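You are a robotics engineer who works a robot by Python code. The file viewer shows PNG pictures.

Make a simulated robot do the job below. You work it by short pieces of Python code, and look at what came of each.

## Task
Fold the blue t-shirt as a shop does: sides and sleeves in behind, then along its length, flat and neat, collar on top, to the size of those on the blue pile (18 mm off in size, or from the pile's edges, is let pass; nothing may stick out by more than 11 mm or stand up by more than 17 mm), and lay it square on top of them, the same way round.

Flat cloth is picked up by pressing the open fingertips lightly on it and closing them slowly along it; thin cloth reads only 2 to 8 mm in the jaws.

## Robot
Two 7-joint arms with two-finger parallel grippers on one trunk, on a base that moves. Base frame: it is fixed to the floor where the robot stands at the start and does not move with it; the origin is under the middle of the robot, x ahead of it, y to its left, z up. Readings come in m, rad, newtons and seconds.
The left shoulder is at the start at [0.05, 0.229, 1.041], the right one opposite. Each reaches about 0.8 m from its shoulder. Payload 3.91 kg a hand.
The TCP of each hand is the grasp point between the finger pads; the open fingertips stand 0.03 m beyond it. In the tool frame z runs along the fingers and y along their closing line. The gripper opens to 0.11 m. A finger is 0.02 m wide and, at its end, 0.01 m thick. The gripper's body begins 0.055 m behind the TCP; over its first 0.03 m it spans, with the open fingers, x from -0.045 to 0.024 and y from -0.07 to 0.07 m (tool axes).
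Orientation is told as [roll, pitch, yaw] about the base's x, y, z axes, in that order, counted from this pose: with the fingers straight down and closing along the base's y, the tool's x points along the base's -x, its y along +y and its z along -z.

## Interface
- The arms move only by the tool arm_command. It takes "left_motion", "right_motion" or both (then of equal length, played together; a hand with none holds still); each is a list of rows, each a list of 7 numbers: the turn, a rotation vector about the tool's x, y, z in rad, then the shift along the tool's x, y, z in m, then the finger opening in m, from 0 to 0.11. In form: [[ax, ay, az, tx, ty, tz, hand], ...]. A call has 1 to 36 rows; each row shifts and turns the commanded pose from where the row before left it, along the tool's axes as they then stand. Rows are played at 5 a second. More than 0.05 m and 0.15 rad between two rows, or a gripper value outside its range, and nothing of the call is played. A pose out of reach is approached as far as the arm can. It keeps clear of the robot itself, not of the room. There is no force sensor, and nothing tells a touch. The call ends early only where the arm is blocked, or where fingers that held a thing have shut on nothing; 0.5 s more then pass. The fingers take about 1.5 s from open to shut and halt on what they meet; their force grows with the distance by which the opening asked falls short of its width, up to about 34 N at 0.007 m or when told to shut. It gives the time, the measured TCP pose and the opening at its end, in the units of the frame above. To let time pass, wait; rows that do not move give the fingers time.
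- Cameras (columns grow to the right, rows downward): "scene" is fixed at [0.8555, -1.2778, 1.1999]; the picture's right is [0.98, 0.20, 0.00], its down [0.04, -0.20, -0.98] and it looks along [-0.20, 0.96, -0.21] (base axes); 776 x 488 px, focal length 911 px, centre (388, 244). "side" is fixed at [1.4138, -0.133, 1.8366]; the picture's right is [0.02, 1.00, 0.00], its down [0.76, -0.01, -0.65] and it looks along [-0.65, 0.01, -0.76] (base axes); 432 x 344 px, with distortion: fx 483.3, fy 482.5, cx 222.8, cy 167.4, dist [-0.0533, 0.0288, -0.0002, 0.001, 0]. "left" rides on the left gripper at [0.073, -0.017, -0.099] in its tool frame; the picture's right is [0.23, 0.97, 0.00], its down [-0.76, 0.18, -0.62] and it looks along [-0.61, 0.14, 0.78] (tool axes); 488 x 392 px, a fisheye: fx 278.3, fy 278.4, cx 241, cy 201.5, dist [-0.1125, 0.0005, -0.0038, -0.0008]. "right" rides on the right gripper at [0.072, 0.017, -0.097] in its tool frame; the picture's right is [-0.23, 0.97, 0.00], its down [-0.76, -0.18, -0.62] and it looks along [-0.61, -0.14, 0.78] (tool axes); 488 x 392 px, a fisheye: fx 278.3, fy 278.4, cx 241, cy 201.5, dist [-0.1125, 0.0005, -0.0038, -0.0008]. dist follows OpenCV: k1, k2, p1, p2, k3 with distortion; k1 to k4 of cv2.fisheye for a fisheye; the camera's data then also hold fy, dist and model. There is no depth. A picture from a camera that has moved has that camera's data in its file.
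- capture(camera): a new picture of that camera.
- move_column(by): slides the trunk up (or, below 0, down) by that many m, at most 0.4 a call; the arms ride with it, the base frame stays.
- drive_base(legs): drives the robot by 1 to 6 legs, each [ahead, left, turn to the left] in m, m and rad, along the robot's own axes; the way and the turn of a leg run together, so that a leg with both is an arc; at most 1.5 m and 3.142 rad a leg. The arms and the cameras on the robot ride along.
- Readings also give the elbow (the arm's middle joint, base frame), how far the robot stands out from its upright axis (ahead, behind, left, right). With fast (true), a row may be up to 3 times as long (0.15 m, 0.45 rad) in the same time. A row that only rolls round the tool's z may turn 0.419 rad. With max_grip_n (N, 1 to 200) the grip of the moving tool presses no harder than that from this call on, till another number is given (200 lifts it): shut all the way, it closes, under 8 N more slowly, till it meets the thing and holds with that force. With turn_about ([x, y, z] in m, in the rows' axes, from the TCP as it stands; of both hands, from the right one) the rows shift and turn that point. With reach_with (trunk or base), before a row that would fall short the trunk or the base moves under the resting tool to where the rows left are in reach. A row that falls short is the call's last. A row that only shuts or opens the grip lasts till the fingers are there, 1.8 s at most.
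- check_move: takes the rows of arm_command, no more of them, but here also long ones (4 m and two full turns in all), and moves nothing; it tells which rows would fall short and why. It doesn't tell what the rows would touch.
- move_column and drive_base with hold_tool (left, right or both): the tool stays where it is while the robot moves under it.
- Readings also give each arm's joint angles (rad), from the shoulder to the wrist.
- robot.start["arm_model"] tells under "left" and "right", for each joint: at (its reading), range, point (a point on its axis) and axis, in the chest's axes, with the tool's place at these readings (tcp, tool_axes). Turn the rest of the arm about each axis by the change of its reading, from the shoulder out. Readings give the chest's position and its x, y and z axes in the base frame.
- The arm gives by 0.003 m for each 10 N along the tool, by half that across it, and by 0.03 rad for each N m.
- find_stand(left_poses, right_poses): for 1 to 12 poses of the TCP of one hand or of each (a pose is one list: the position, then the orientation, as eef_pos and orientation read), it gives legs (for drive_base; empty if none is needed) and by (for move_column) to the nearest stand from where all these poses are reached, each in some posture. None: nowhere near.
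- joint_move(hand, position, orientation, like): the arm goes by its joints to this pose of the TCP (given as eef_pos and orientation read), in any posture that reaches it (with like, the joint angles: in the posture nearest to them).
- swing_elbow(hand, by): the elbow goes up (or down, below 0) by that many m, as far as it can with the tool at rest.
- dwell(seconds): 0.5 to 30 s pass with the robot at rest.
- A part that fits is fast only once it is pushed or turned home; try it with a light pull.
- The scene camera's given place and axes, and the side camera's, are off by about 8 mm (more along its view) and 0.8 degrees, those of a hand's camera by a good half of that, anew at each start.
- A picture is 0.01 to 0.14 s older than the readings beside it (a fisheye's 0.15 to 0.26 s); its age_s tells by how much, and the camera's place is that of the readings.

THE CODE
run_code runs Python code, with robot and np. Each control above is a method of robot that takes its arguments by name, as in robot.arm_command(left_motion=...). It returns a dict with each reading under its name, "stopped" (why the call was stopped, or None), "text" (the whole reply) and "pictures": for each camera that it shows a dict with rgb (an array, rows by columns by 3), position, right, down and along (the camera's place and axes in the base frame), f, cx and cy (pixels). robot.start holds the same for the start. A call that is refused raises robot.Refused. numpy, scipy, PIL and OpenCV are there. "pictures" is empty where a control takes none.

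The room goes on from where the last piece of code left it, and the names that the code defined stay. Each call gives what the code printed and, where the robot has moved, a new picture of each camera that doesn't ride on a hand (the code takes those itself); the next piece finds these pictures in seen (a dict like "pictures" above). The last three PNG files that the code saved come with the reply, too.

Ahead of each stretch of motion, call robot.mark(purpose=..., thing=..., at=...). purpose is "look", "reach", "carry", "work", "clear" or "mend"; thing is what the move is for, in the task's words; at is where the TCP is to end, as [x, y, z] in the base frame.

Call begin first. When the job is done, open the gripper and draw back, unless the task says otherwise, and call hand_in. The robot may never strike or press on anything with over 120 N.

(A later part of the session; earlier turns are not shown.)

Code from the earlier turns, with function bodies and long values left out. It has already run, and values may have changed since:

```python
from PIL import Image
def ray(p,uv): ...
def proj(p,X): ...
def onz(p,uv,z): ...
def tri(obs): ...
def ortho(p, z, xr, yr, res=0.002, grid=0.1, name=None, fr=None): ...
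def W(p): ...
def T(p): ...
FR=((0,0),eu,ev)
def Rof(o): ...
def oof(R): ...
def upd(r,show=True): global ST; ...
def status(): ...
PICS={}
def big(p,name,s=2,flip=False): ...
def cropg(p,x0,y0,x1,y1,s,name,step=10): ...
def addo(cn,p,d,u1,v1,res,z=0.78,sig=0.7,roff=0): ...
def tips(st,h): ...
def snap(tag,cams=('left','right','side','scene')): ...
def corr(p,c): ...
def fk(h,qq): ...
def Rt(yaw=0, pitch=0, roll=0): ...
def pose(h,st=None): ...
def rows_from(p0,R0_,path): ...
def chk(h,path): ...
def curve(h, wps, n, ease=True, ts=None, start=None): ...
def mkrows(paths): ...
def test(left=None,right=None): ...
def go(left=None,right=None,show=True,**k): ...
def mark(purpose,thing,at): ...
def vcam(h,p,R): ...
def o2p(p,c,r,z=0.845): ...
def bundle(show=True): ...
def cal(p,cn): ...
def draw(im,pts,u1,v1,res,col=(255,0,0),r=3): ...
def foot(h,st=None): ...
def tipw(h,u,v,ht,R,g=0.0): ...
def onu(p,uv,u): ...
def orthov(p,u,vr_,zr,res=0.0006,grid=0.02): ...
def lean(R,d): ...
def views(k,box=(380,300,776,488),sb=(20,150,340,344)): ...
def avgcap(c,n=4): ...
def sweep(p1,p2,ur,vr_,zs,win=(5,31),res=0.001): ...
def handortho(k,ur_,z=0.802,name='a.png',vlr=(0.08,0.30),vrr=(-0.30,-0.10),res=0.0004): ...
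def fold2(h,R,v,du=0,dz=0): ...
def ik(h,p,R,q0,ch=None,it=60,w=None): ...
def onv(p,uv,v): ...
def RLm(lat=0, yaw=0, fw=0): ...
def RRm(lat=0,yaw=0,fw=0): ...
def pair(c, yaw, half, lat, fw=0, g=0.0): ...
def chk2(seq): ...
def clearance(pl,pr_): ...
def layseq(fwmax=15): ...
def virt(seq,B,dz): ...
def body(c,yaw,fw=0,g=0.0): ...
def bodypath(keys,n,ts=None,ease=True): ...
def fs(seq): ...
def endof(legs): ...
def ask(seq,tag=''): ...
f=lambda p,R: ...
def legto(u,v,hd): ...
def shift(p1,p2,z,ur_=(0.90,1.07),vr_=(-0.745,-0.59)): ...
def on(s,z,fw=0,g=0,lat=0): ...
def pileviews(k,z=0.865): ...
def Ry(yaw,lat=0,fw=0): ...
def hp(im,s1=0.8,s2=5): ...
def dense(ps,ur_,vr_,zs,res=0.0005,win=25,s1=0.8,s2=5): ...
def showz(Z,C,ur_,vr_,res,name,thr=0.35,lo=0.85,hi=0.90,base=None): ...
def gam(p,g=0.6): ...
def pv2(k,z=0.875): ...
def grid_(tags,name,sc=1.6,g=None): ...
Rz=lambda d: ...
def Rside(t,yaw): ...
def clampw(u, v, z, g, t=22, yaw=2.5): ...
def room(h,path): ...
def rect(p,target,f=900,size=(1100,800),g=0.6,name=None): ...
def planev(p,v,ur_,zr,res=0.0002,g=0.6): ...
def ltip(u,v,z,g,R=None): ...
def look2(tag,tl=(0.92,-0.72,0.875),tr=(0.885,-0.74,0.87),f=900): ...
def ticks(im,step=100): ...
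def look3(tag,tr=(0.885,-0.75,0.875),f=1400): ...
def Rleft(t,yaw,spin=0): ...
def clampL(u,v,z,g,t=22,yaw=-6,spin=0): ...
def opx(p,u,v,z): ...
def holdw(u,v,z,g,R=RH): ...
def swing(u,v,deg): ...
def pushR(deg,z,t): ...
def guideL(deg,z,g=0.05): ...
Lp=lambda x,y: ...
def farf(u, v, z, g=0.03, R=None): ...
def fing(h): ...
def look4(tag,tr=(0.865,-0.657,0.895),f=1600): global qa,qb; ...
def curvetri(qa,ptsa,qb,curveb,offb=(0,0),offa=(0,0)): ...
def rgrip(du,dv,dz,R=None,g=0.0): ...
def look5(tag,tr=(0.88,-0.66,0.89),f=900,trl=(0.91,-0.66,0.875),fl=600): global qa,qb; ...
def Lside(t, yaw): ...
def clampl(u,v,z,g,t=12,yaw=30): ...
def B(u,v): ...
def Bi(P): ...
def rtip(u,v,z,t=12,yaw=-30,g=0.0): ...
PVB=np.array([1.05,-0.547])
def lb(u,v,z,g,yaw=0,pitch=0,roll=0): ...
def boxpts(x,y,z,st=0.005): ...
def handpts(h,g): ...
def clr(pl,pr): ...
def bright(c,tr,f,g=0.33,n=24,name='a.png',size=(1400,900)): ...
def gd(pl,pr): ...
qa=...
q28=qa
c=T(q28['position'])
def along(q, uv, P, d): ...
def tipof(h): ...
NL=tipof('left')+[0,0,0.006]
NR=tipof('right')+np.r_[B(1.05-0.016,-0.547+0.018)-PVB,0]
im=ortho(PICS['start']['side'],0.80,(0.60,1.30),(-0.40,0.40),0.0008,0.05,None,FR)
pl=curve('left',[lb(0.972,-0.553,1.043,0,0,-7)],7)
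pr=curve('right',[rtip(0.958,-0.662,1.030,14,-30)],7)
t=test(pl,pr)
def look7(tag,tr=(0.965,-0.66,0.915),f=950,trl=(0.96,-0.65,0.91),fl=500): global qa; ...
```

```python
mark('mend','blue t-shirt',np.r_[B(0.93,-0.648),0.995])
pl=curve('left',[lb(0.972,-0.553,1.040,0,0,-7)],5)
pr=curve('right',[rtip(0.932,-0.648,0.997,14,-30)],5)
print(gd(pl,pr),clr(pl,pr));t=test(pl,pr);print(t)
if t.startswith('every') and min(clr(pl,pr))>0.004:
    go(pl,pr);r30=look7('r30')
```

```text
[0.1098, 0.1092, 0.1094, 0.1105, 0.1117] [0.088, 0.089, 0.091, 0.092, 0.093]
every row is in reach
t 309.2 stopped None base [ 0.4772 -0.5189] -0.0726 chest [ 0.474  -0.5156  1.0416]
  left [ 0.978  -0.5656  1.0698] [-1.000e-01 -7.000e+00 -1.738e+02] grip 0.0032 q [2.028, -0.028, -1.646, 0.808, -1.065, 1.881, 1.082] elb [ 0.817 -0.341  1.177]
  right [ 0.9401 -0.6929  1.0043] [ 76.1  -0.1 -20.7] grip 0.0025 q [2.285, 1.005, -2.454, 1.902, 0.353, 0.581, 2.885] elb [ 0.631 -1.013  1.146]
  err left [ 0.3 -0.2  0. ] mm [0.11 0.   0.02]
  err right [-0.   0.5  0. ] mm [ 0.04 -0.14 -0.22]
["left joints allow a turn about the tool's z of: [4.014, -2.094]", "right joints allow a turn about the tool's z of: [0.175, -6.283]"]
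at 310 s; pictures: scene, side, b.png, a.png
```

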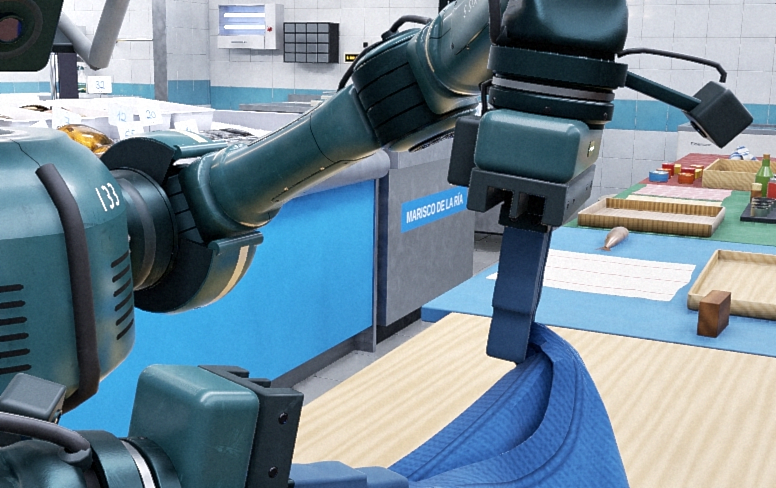

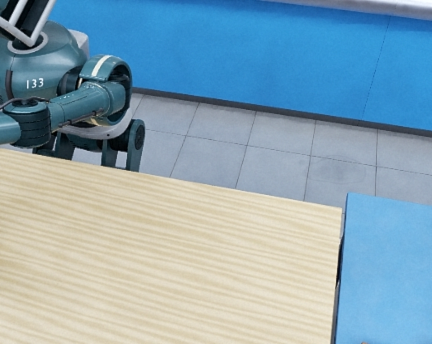

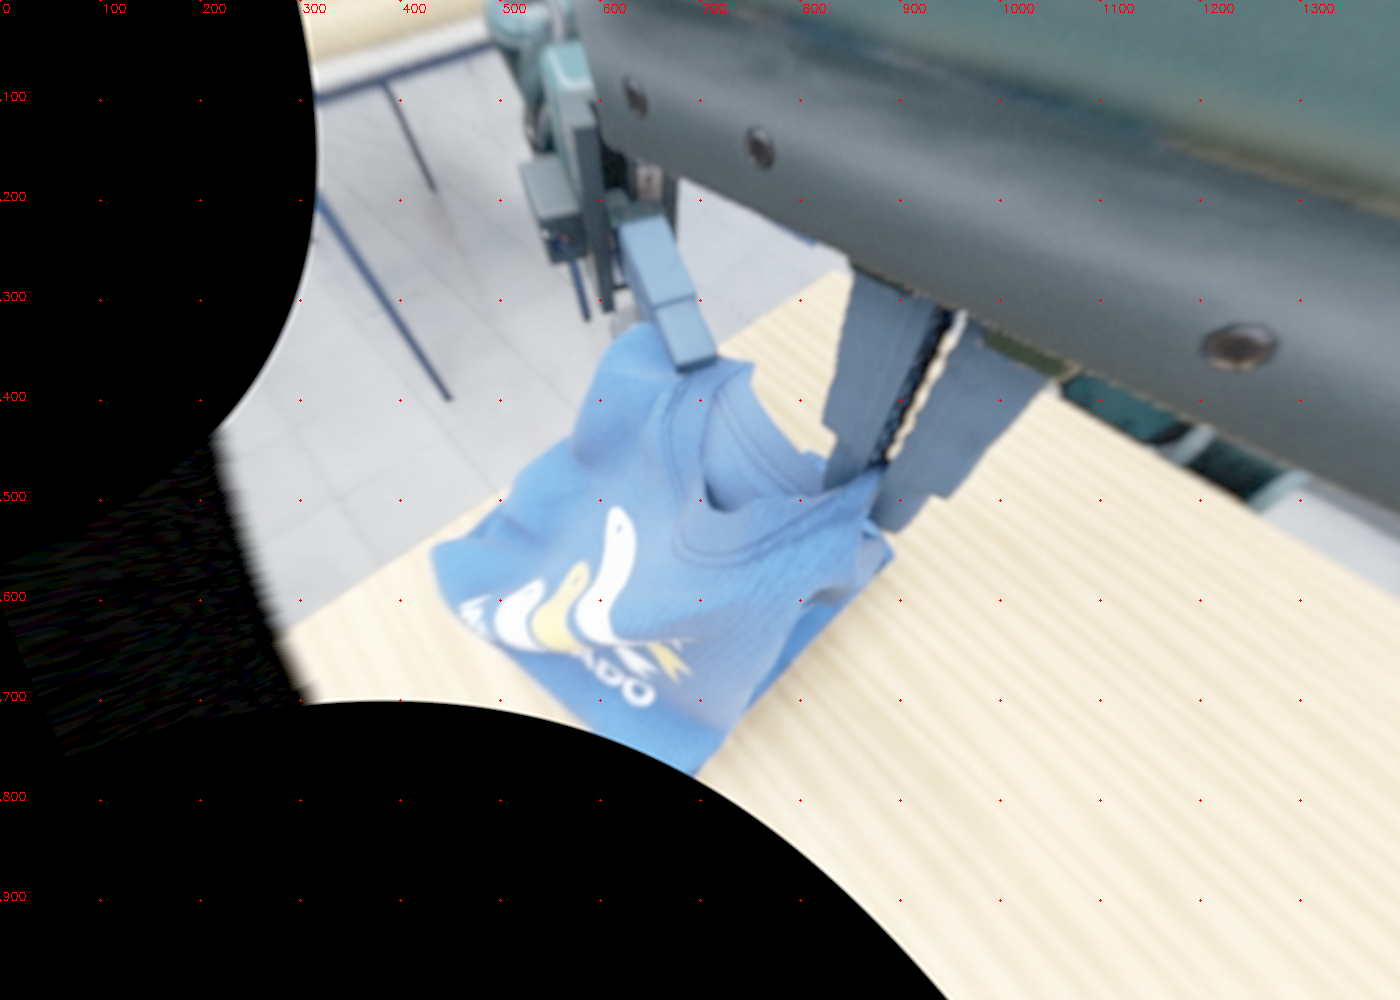

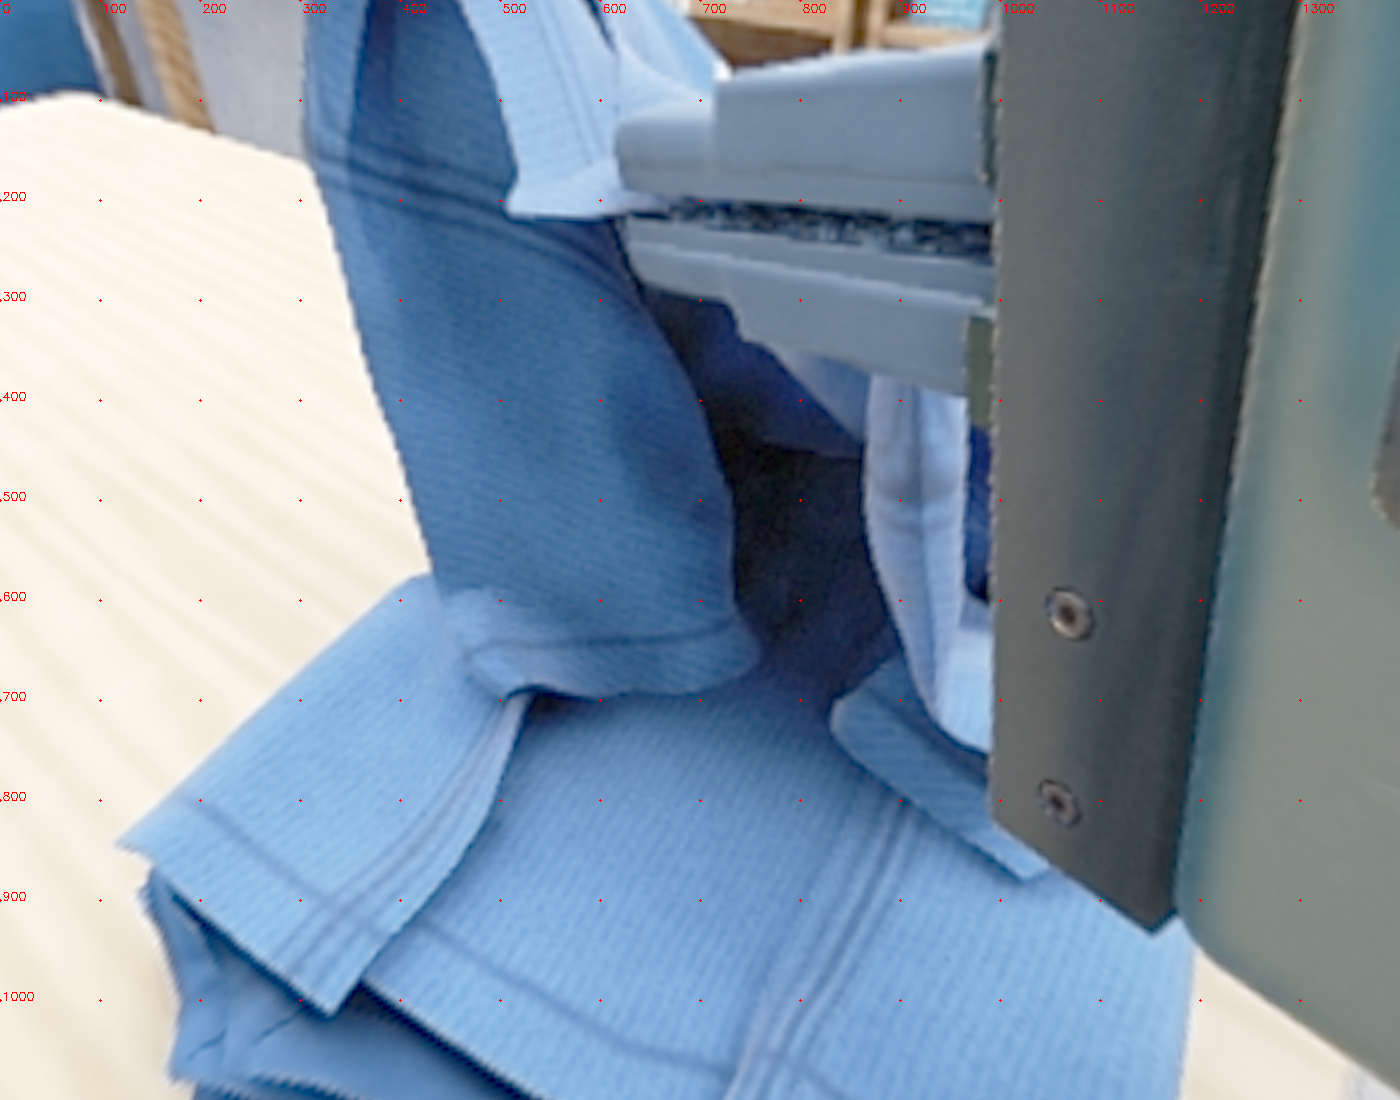

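```python
for nm,px,z in (('bend',(940,735),0.88),('K',(1030,880),0.872),('cuffmid',(835,715),0.872),('LK',(510,695),0.872),('Lcuffmid',(755,665),0.87),('Lheel',(440,600),0.878),('hemL',(120,843),0.866),('hemflap',(330,1015),0.866)):
    print(nm,Bi(T(onz(qa,px,z))))
for z in (0.92,0.93,0.94,0.95,0.96):
    print('S',Bi(T(onz(qa,(900,490),z))),' LS',Bi(T(onz(qa,(315,150),z+0.04))))
```

```text
bend [ 0.9504 -0.7038  0.88  ]
K [ 0.9282 -0.7301  0.872 ]
cuffmid [ 0.9521 -0.6787  0.872 ]
LK [ 0.9226 -0.6042  0.872 ]
Lcuffmid [ 0.9605 -0.6539  0.87  ]
Lheel [ 0.938  -0.5719  0.878 ]
hemL [ 0.8528 -0.548   0.866 ]
hemflap [ 0.8446 -0.6162  0.866 ]
S [ 0.9821 -0.6791  0.92  ]  LS [ 1.0162 -0.482   0.96  ]
S [ 0.9683 -0.6819  0.93  ]  LS [ 0.9925 -0.5078  0.97  ]
S [ 0.9545 -0.6848  0.94  ]  LS [ 0.9688 -0.5337  0.98  ]
S [ 0.9407 -0.6876  0.95  ]  LS [ 0.9452 -0.5595  0.99  ]
S [ 0.9269 -0.6904  0.96  ]  LS [ 0.9215 -0.5854  1.    ]
at 310 s; pictures: none, as the robot has not moved
```

```python
mark('mend','blue t-shirt',np.r_[B(0.972,-0.645),1.058])
pl=curve('left',[lb(0.975,-0.60,1.056,0,0,-7),lb(0.972,-0.645,1.058,0,0,-7)],8)
pr=curve('right',[rtip(0.922,-0.662,0.968,14,-30)],8)
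print(gd(pl,pr),clr(pl,pr));t=test(pl,pr);print(t)
if t.startswith('every') and min(clr(pl,pr))>0.004 and max(gd(pl,pr))<0.119:
    go(pl,pr);r31=look7('r31')
```

```text
[0.1101, 0.1077, 0.1061, 0.1047, 0.1033, 0.103, 0.1037, 0.1044] [0.092, 0.09, 0.088, 0.087, 0.085, 0.084, 0.082, 0.081]
left hand would fall short: row 5, 6, 7, 8 (row 5: joint 2, 6 at its end (1 is at the shoulder); short by 0.013 m and 0.0 rad; the last pose is in reach with the trunk moved by 0.15 m; with reach_with the robot looks for a place from which the rows are in reach)
at 310 s; pictures: scene, side
```

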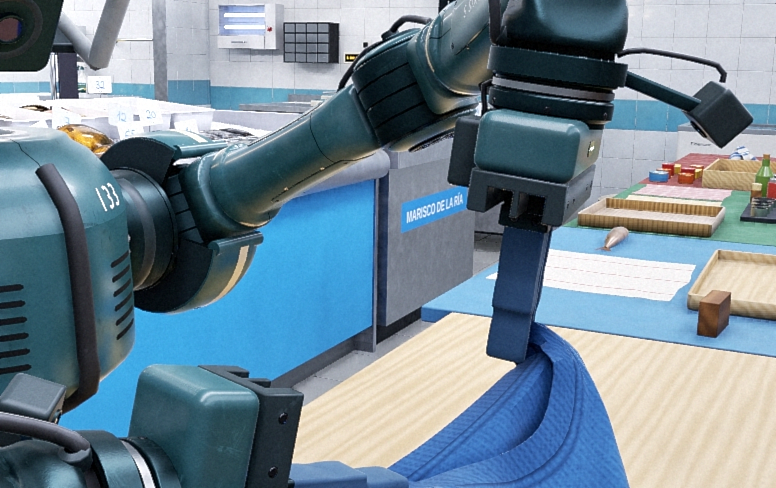

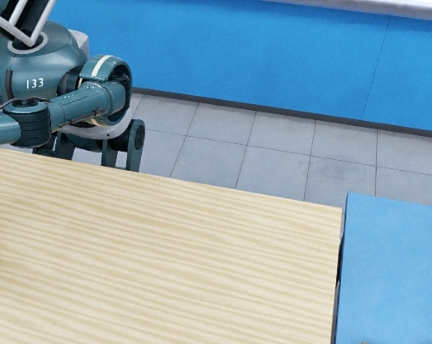

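```python
for pit,rol in ((0,0),(7,0),(0,10),(0,-10),(7,10),(7,-10),(14,0)):
    e=lb(0.972,-0.645,1.058,0,0,pit,rol)
    pl=curve('left',[lb(0.975,-0.60,1.056,0,0,(pit-7)/2,rol/2),e],8)
    print(pit,rol,e[1][:,2].round(2),min(clr(pl,pr)),test(pl,pr)[:150])
```

```text
0 0 [ 0.  0. -1.] 0.08 left hand would fall short: row 6, 7, 8 (row 6: the arm would meet the robot's body; short by 0.012 m and 0.017 rad; the last pose is in reach with th
7 0 [ 0.12  0.01 -0.99] 0.079 every row is in reach
0 10 [-0.02  0.17 -0.98] 0.079 left hand would fall short: row 4, 5, 6, 7, 8 (row 4: joint 2, 6 at its end (1 is at the shoulder); short by 0.005 m and 0.017 rad; no clear posture r
0 -10 [ 0.02 -0.17 -0.98] 0.082 every row is in reach
7 10 [ 0.1   0.18 -0.98] 0.073 left hand would fall short: row 5, 6, 7, 8 (row 5: the arm would meet the robot's body; short by 0.009 m and 0.035 rad; the last pose is in reach with
7 -10 [ 0.14 -0.16 -0.98] 0.081 every row is in reach
14 0 [ 0.24  0.03 -0.97] 0.079 every row is in reach
at 310 s; pictures: scene, side
```

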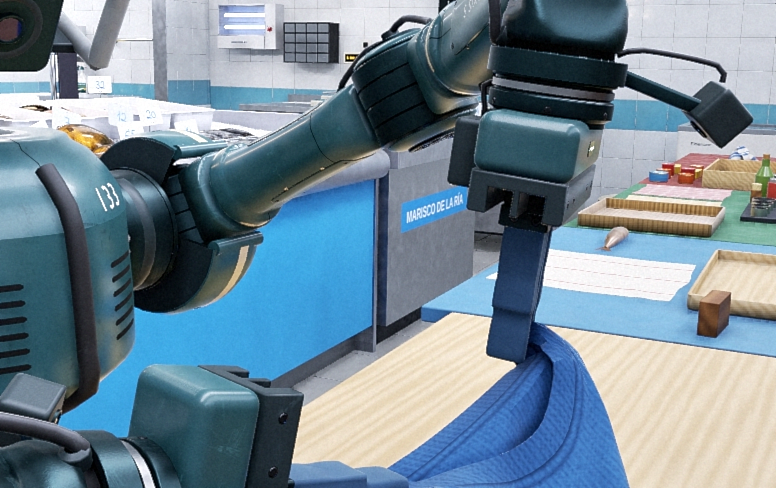

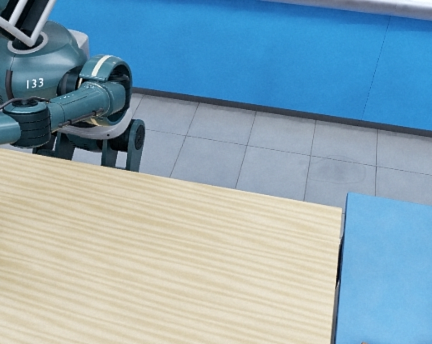

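```python
pl=curve('left',[lb(0.975,-0.60,1.056,0,0,-2,-6),lb(0.972,-0.645,1.058,0,0,3,-12)],8)
print(gd(pl,pr),clr(pl,pr));t=test(pl,pr);print(t)
if t.startswith('every') and min(clr(pl,pr))>0.004 and max(gd(pl,pr))<0.119:
    go(pl,pr);r31=look7('r31')
```

```text
[0.1098, 0.1071, 0.1054, 0.1039, 0.1025, 0.1024, 0.1035, 0.1044] [0.092, 0.089, 0.088, 0.086, 0.085, 0.083, 0.082, 0.082]
every row is in reach
t 311.6 stopped None base [ 0.4772 -0.5189] -0.0726 chest [ 0.4741 -0.5157  1.0416]
  left [ 0.9875 -0.6507  1.0869] [  11.9    2.9 -173.2] grip 0.0032 q [2.053, -0.168, -1.602, 0.705, -1.122, 1.646, 1.119] elb [ 0.804 -0.383  1.181]
  right [ 0.9336 -0.7082  0.9761] [ 76.1  -0.1 -20.7] grip 0.0025 q [2.229, 1.058, -2.47, 1.908, 0.33, 0.6, 2.82] elb [ 0.625 -1.022  1.129]
  err left [ 0.5 -0.2 -0.4] mm [ 0.15  0.03 -0.01]
  err right [1.1 0.6 0.8] mm [ 0.04 -0.14 -0.22]
["left joints allow a turn about the tool's z of: [4.014, -1.92]", "right joints allow a turn about the tool's z of: [0.175, -6.283]"]
at 312 s; pictures: scene, side, b.png, a.png
```

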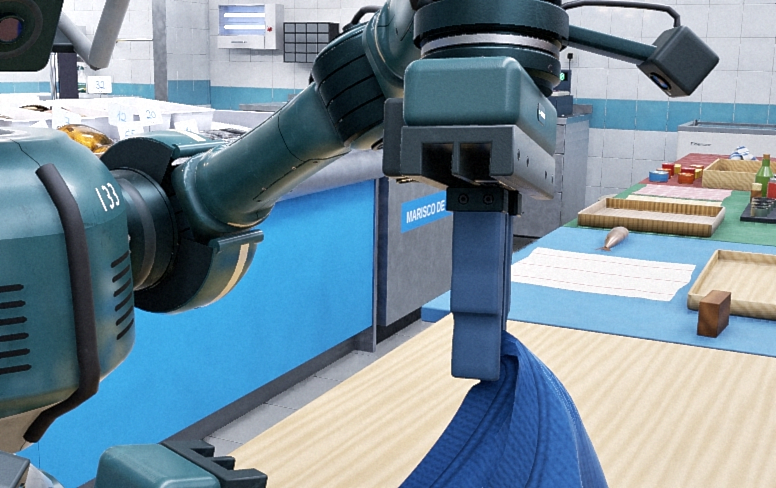

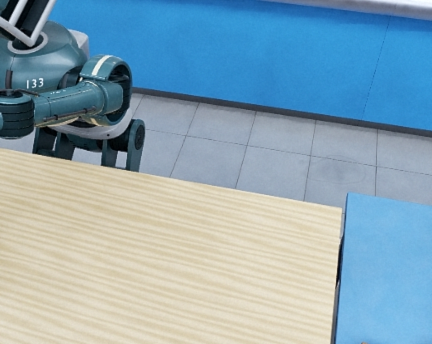

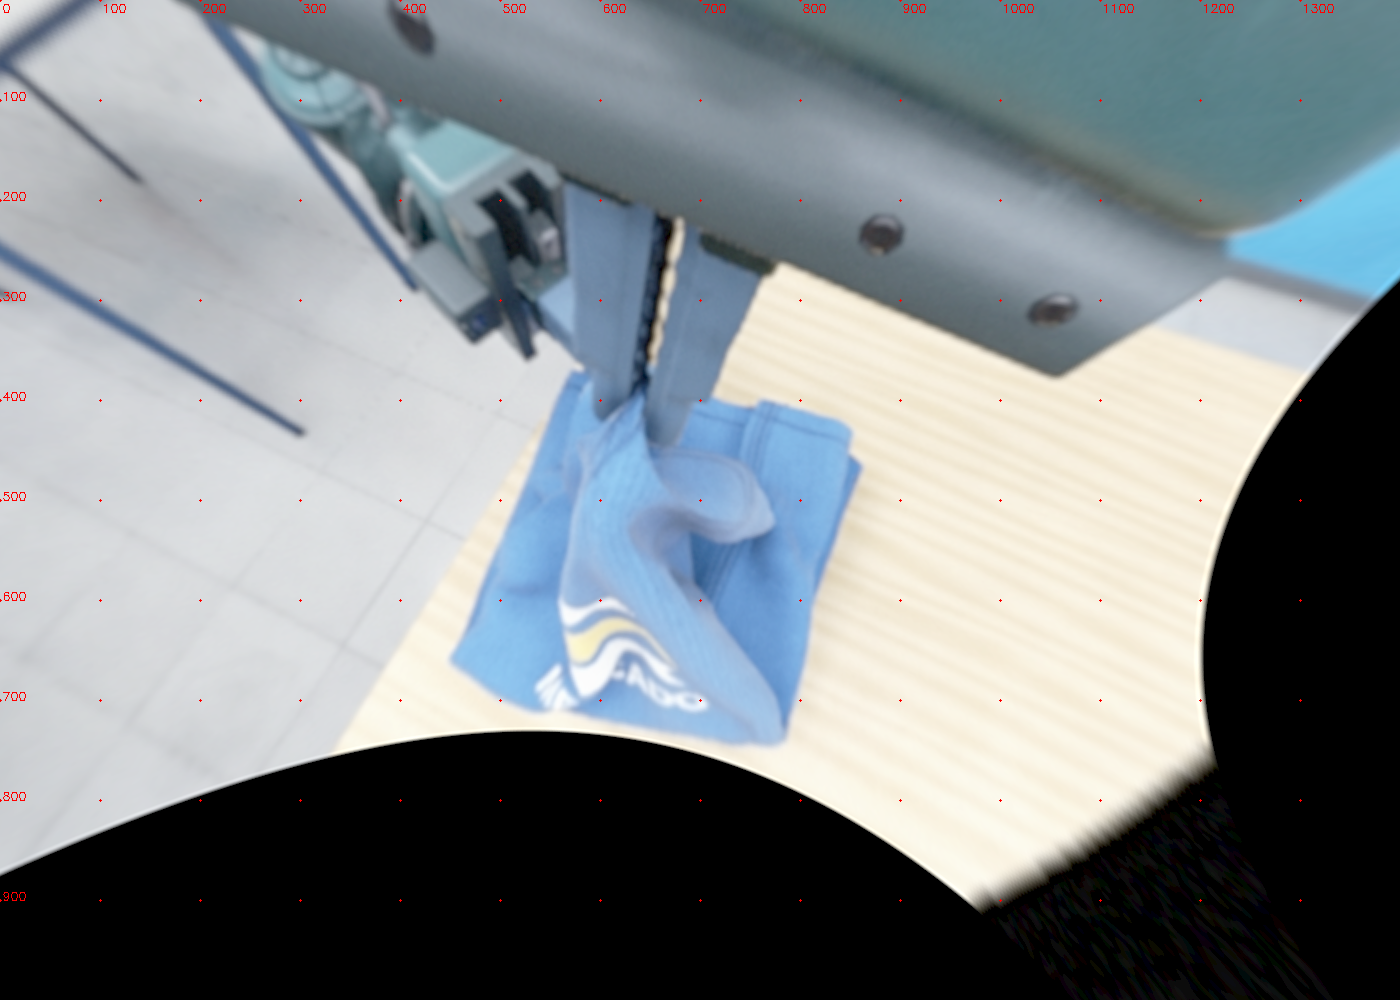

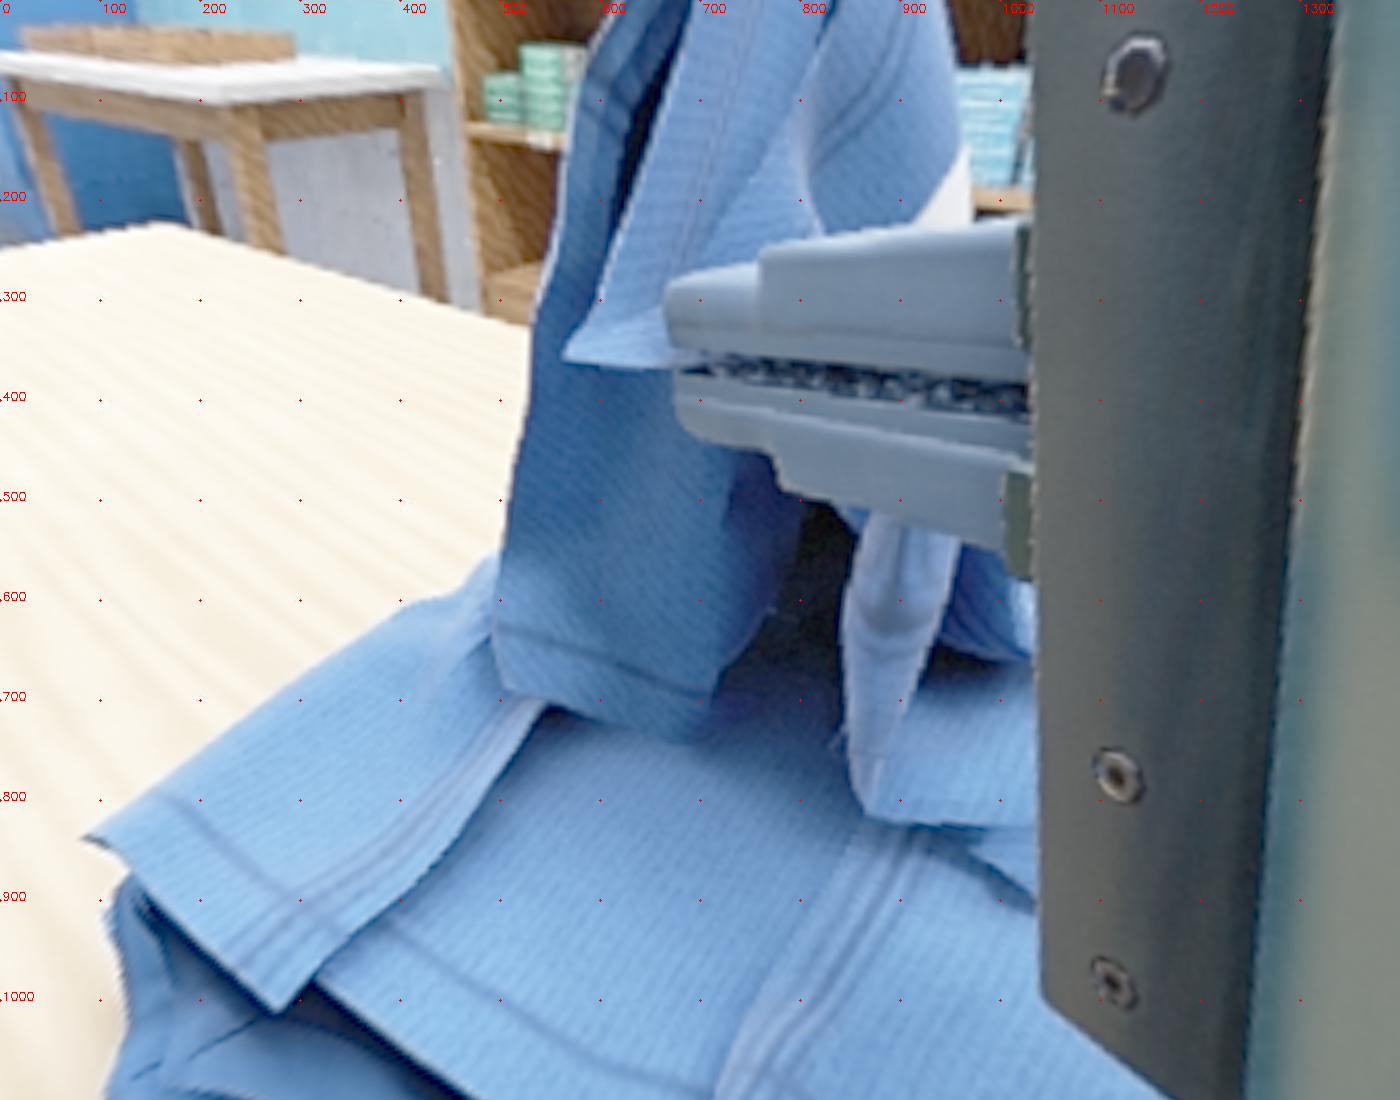

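```python
mark('mend','blue t-shirt',np.r_[B(0.918,-0.672),1.005])
pl=curve('left',[lb(0.95,-0.665,1.035,0,0,2,-12),lb(0.918,-0.672,1.005,0,0,0,-12)],7)
pr=curve('right',[rtip(0.885,-0.682,0.942,14,-30)],7)
print(gd(pl,pr),clr(pl,pr));t=test(pl,pr);print(t)
if t.startswith('every') and min(clr(pl,pr))>0.004 and max(gd(pl,pr))<0.119:
    go(pl,pr);r32=look7('r32',tr=(0.92,-0.66,0.90),f=800)
```

```text
[0.102, 0.0973, 0.0924, 0.0872, 0.0813, 0.0751, 0.0718] [0.079, 0.074, 0.069, 0.063, 0.058, 0.053, 0.05]
every row is in reach
t 313.7 stopped None base [ 0.4772 -0.5189] -0.0726 chest [ 0.4741 -0.5154  1.0405]
  left [ 0.9408 -0.6854  1.0339] [  11.9    0.2 -173.6] grip 0.0032 q [1.995, -0.154, -1.609, 0.948, -1.117, 1.529, 1.314] elb [ 0.812 -0.379  1.165]
  right [ 0.8991 -0.7341  0.9494] [ 76.1   0.  -20.2] grip 0.0025 q [2.21, 1.229, -2.478, 1.981, 0.141, 0.628, 2.878] elb [ 0.587 -1.042  1.096]
  err left [ 1.1  0.5 -0.4] mm [ 0.1  -0.16  0.2 ]
  err right [-0.2  0.6  0.1] mm [ 0.08 -0.03  0.3 ]
["left joints allow a turn about the tool's z of: [4.363, -1.745]", "right joints allow a turn about the tool's z of: [0.175, -6.283]"]
at 314 s; pictures: scene, side, b.png, a.png
```

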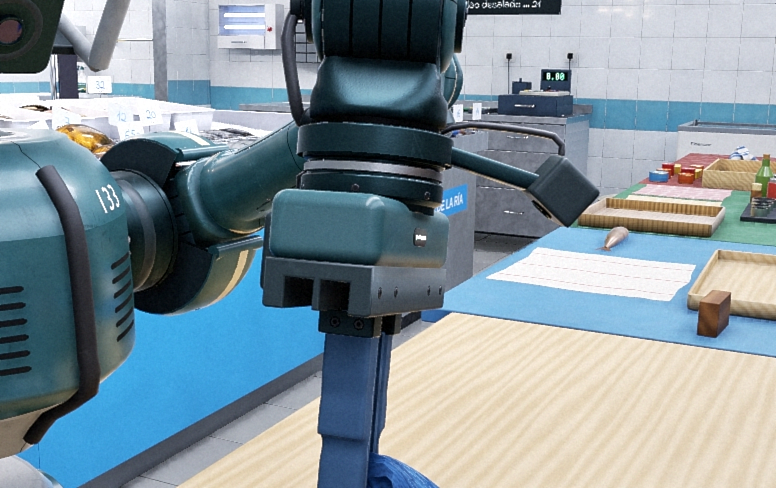

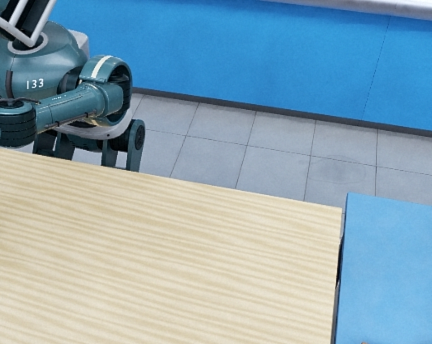

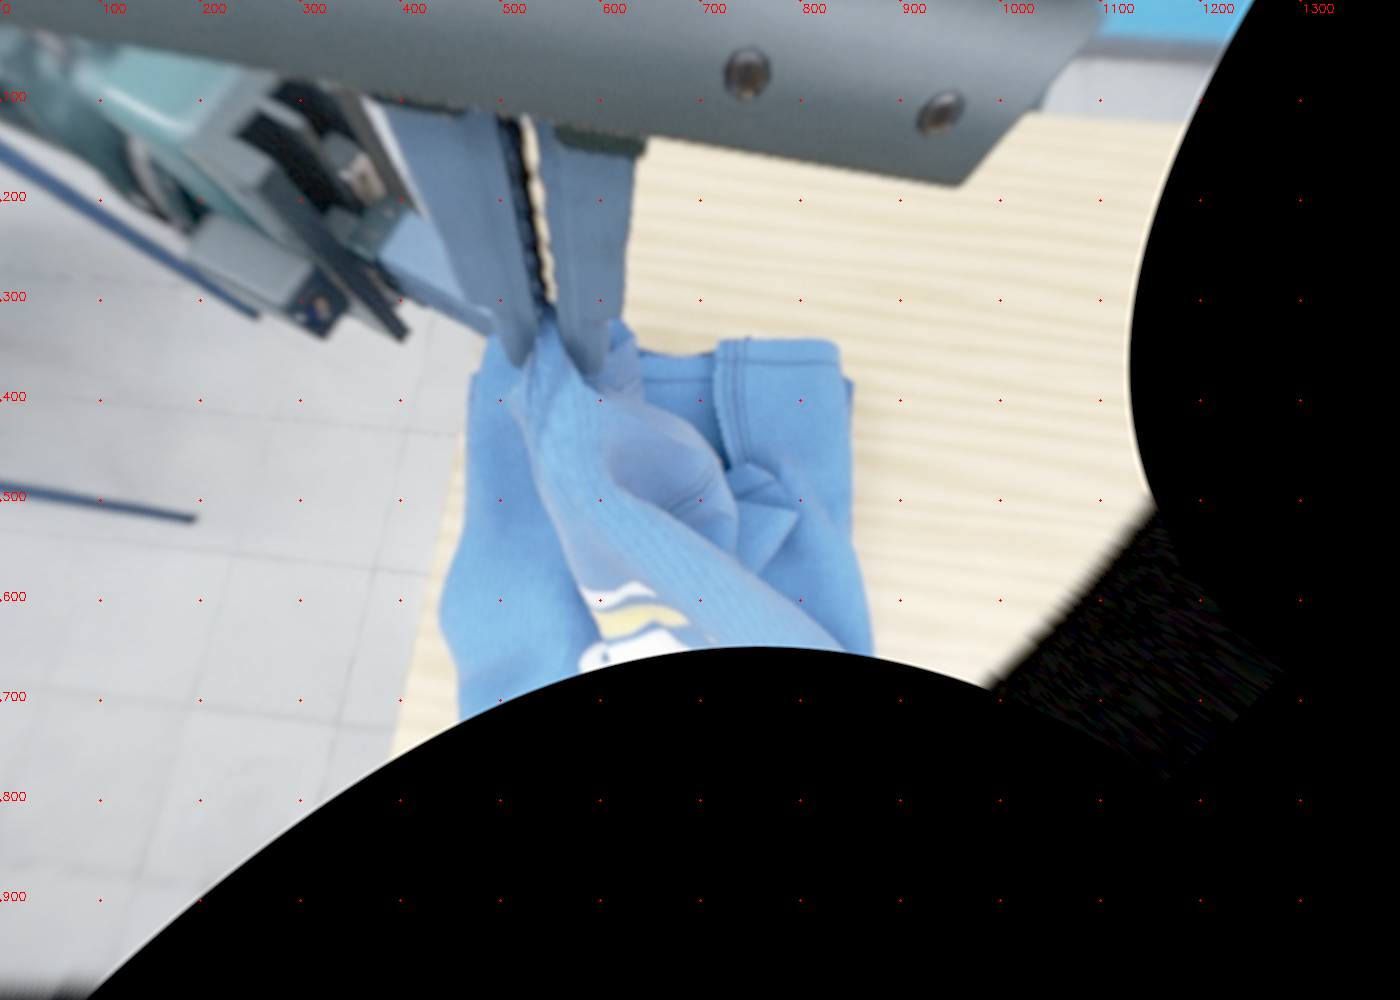

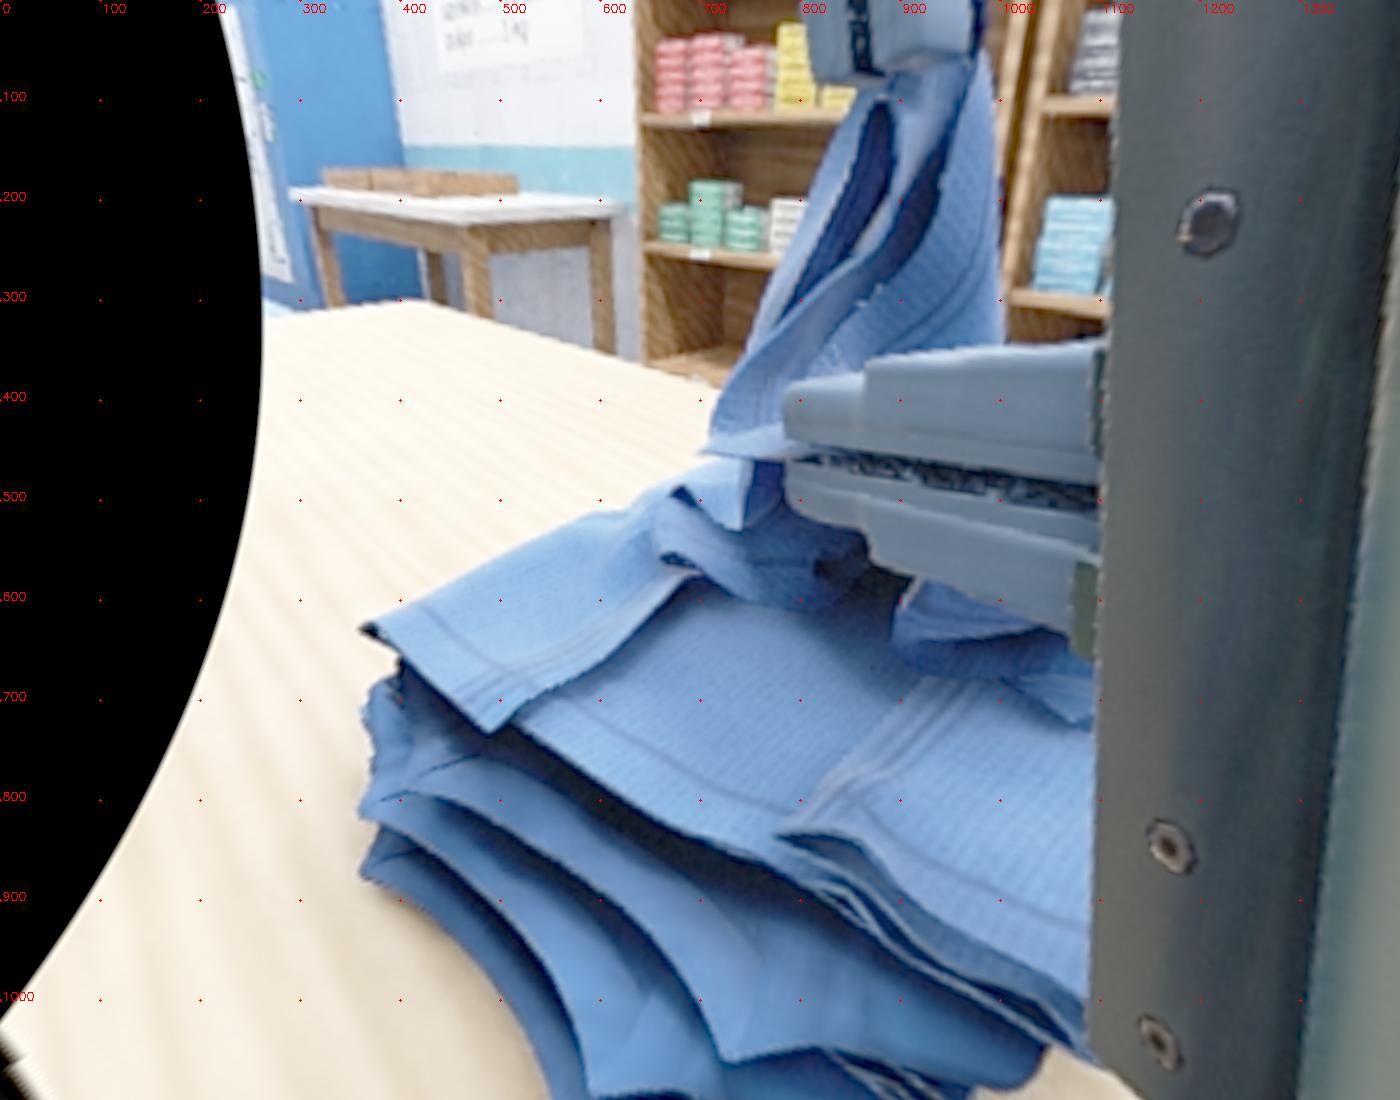

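```python
qb=bright('left',(0.95,-0.66,0.88),1100,g=0.6,n=12,name='b.png',size=(1400,1000))
qa=bright('right',(0.93,-0.64,0.89),1800,g=0.5,n=12,name='a.png',size=(1400,900))
```

```text
at 314 s; pictures: b.png, a.png
```

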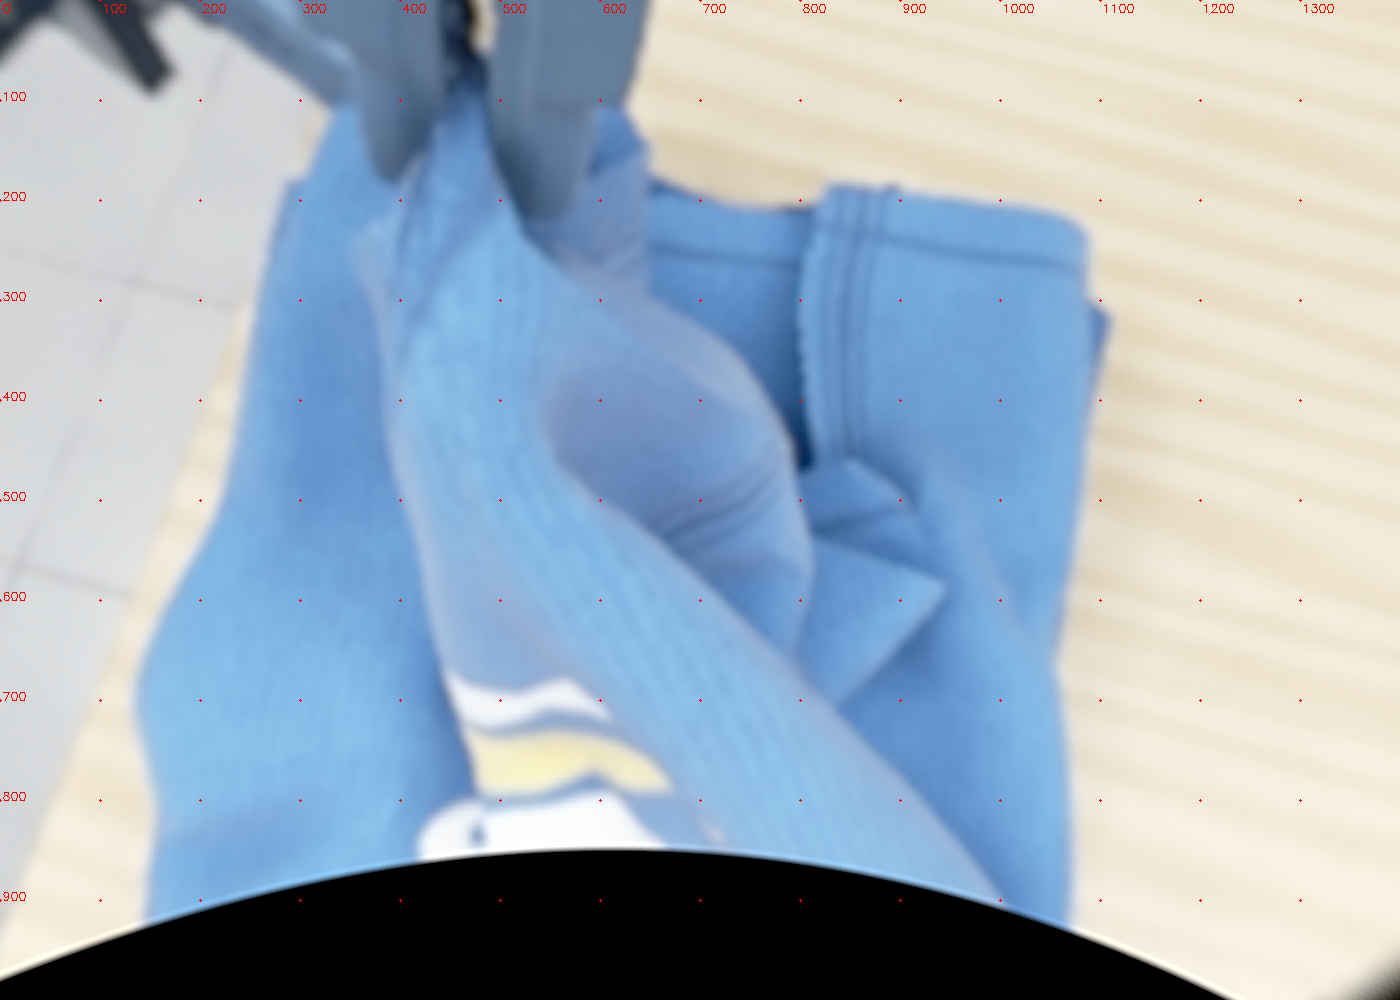

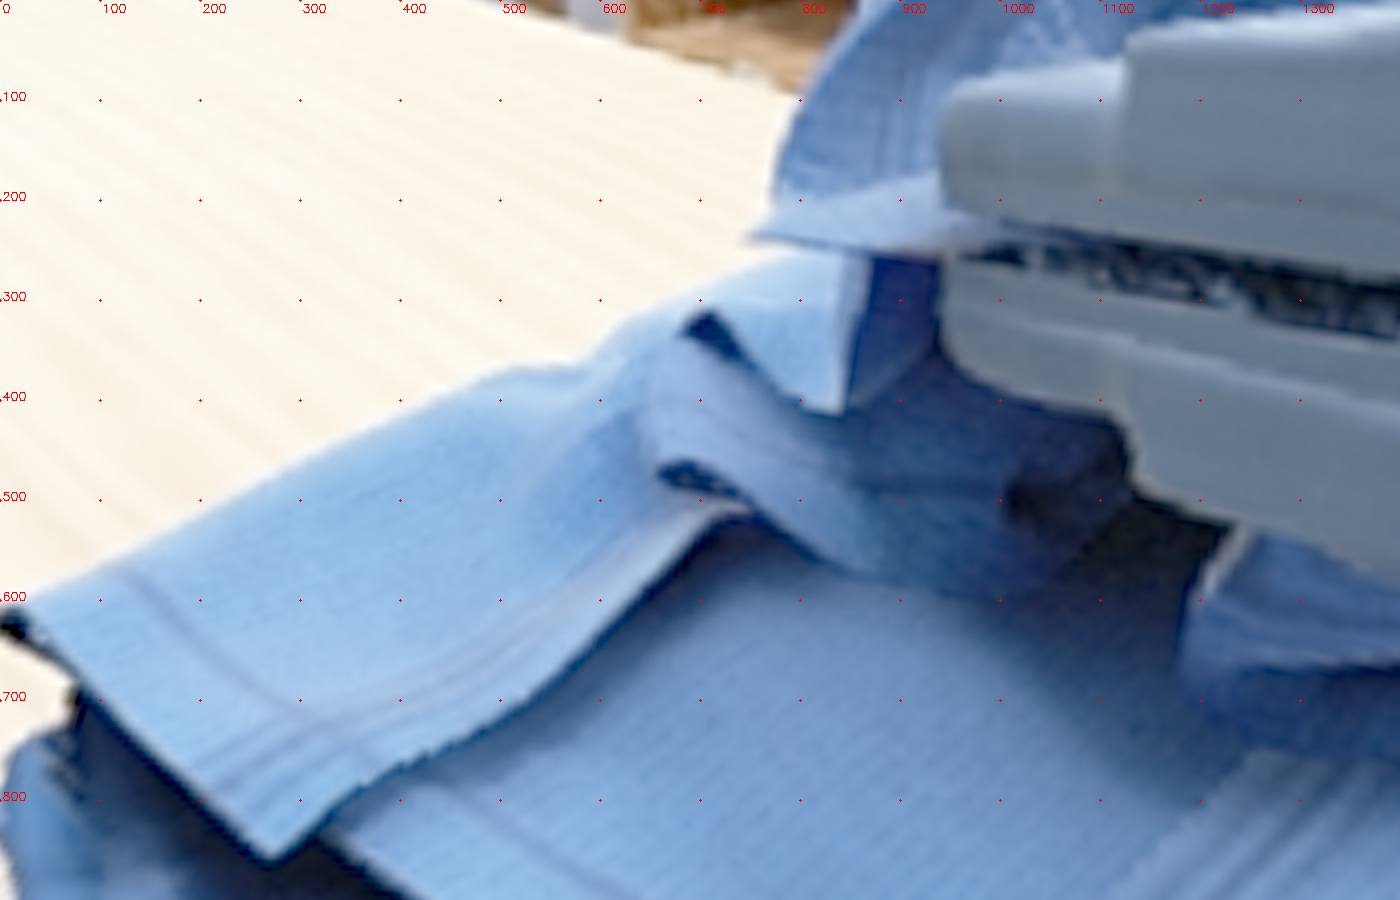

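```python
for nm,px,z in (('bulge',(135,690),0.875),('bulge',(135,690),0.885),('r1',(222,500),0.872),('r2',(150,900),0.875),('r3',(275,220),0.866),('K',(850,460),0.875),('heel',(945,585),0.89),('heel',(945,585),0.90),('lefte',(1060,660),0.865),('lefte',(1070,900),0.865),('hemL',(1085,240),0.865)):
    print(nm,Bi(T(onz(qb,px,z))))
for nm,pa_,pb_ in (('heel',(700,300),(945,585)),('K',(655,470),(850,460)),('flapcorner',(275,860),(830,188))):
    r=tri([(qa,pa_),(qb,pb_)]);print(nm,r)
```

```text
bulge [ 0.9868 -0.7659  0.875 ]
bulge [ 0.987  -0.7608  0.885 ]
r1 [ 0.9407 -0.7559  0.872 ]
r2 [ 1.031  -0.7534  0.875 ]
r3 [ 0.8644 -0.7589  0.866 ]
K [ 0.9187 -0.6073  0.875 ]
heel [ 0.9494 -0.5868  0.89  ]
heel [ 0.9512 -0.5889  0.9   ]
lefte [ 0.9606 -0.5538  0.865 ]
lefte [ 1.0145 -0.5509  0.865 ]
hemL [ 0.8513 -0.5485  0.865 ]
heel (array([ 0.79000328, -0.81312063,  0.89287129]), [array([-9.6, -2.8]), array([-6.3,  3.5])])
K (array([ 0.75836627, -0.83001103,  0.88169561]), [array([1.8, 0.5]), array([ 1. , -0.6])])
flapcorner (array([ 0.68208505, -0.83328498,  0.86776713]), [array([-10. ,  -3.3]), array([-3.5,  2.8])])
at 314 s; pictures: none, as the robot has not moved
```

```python
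for (uL,pit,yawR,tR) in ((1.06,25,-30,14),(1.06,35,-30,14),(1.09,35,-30,14),(1.09,45,-30,14),(1.09,45,-45,14),(1.09,45,-45,5),(1.12,50,-45,5)):
    pl=curve('left',[lb(0.96,-0.63,1.05,0,0,8,-8),lb(uL,-0.598,1.092,0,0,pit,0)],14)
    pr=curve('right',[rtip(0.955,-0.695,1.02,14,-30),rtip(uL+0.005,-0.708,1.08,tR,yawR)],14)
    print(uL,pit,yawR,tR,max(gd(pl,pr)),min(clr(pl,pr)),test(pl,pr)[:330])
```

```text
1.06 25 -30 14 0.1108 0.05 every row is in reach
1.06 35 -30 14 0.1108 0.052 every row is in reach
1.09 35 -30 14 0.1108 0.051 right hand would fall short: row 13 (row 13: joint 3, 7 at its end (1 is at the shoulder); short by 0.009 m and 0.0 rad; another posture of the arm reaches the last pose; with reach_with the robot looks for a place from which the rows are in reach)
1.09 45 -30 14 0.1108 0.053 right hand would fall short: row 13 (row 13: joint 3, 7 at its end (1 is at the shoulder); short by 0.009 m and 0.0 rad; another posture of the arm reaches the last pose; with reach_with the robot looks for a place from which the rows are in reach)
1.09 45 -45 14 0.1109 0.053 every row is in reach
1.09 45 -45 5 0.1109 0.053 every row is in reach
1.12 50 -45 5 0.1115 0.053 every row is in reach
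at 314 s; pictures: scene, side
```

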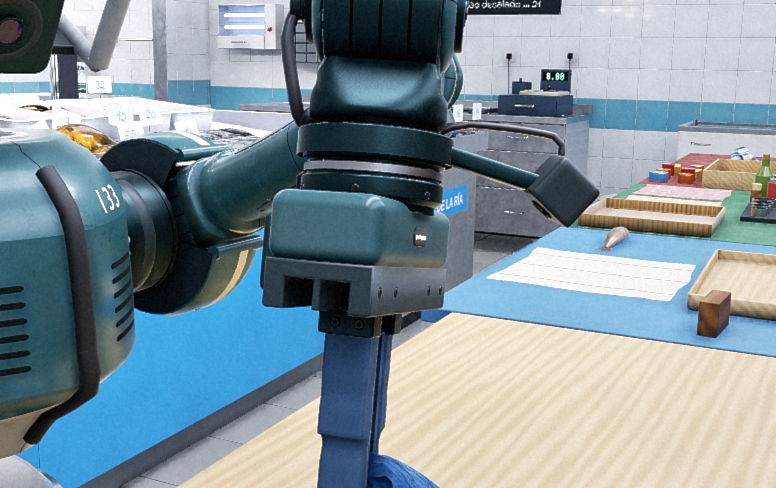

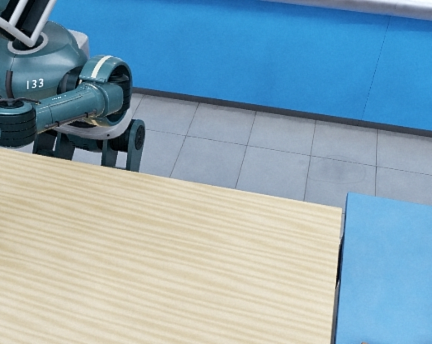

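```python
mark('mend','blue t-shirt',np.r_[B(1.05,-0.598),1.09])
pl=curve('left',[lb(0.96,-0.63,1.05,0,0,8,-8),lb(1.05,-0.598,1.09,0,0,22,0)],14)
pr=curve('right',[rtip(0.955,-0.695,1.02,14,-32),rtip(1.058,-0.708,1.08,14,-38)],14)
print(gd(pl,pr),clr(pl,pr));t=test(pl,pr);print(t)
if t.startswith('every') and min(clr(pl,pr))>0.004 and max(gd(pl,pr))<0.119:
    go(pl,pr);r33=look7('r33',tr=(1.01,-0.65,0.93),f=850,trl=(1.02,-0.65,0.93),fl=500)
```

```text
[0.0702, 0.0677, 0.0663, 0.0672, 0.0699, 0.0738, 0.0788, 0.0845, 0.0903, 0.096, 0.1013, 0.1062, 0.1093, 0.1107] [0.05, 0.05, 0.05, 0.05, 0.051, 0.054, 0.059, 0.065, 0.069, 0.07, 0.073, 0.075, 0.077, 0.077]
every row is in reach
t 317.1 stopped None base [ 0.4772 -0.5189] -0.0726 chest [ 0.474  -0.5154  1.0415]
  left [ 1.0476 -0.5982  1.1173] [   0.    22.3 -173.9] grip 0.0032 q [2.136, -0.194, -1.754, 0.623, -1.339, 1.641, 0.969] elb [ 0.79  -0.389  1.199]
  right [ 1.0712 -0.7294  1.0872] [ 75.9   0.1 -28.5] grip 0.0025 q [2.299, 0.644, -2.557, 1.321, 0.592, 0.827, 3.014] elb [ 0.694 -0.94   1.198]
  err left [ 0.4  0.3 -0.5] mm [ 0.03 -0.29 -0.08]
  err right [ 0.7  0.7 -0.1] mm [-0.02  0.14 -0.01]
["left joints allow a turn about the tool's z of: [3.84, -2.094]", "right joints allow a turn about the tool's z of: [0.0, -6.283]"]
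at 317 s; pictures: scene, side, b.png, a.png
```

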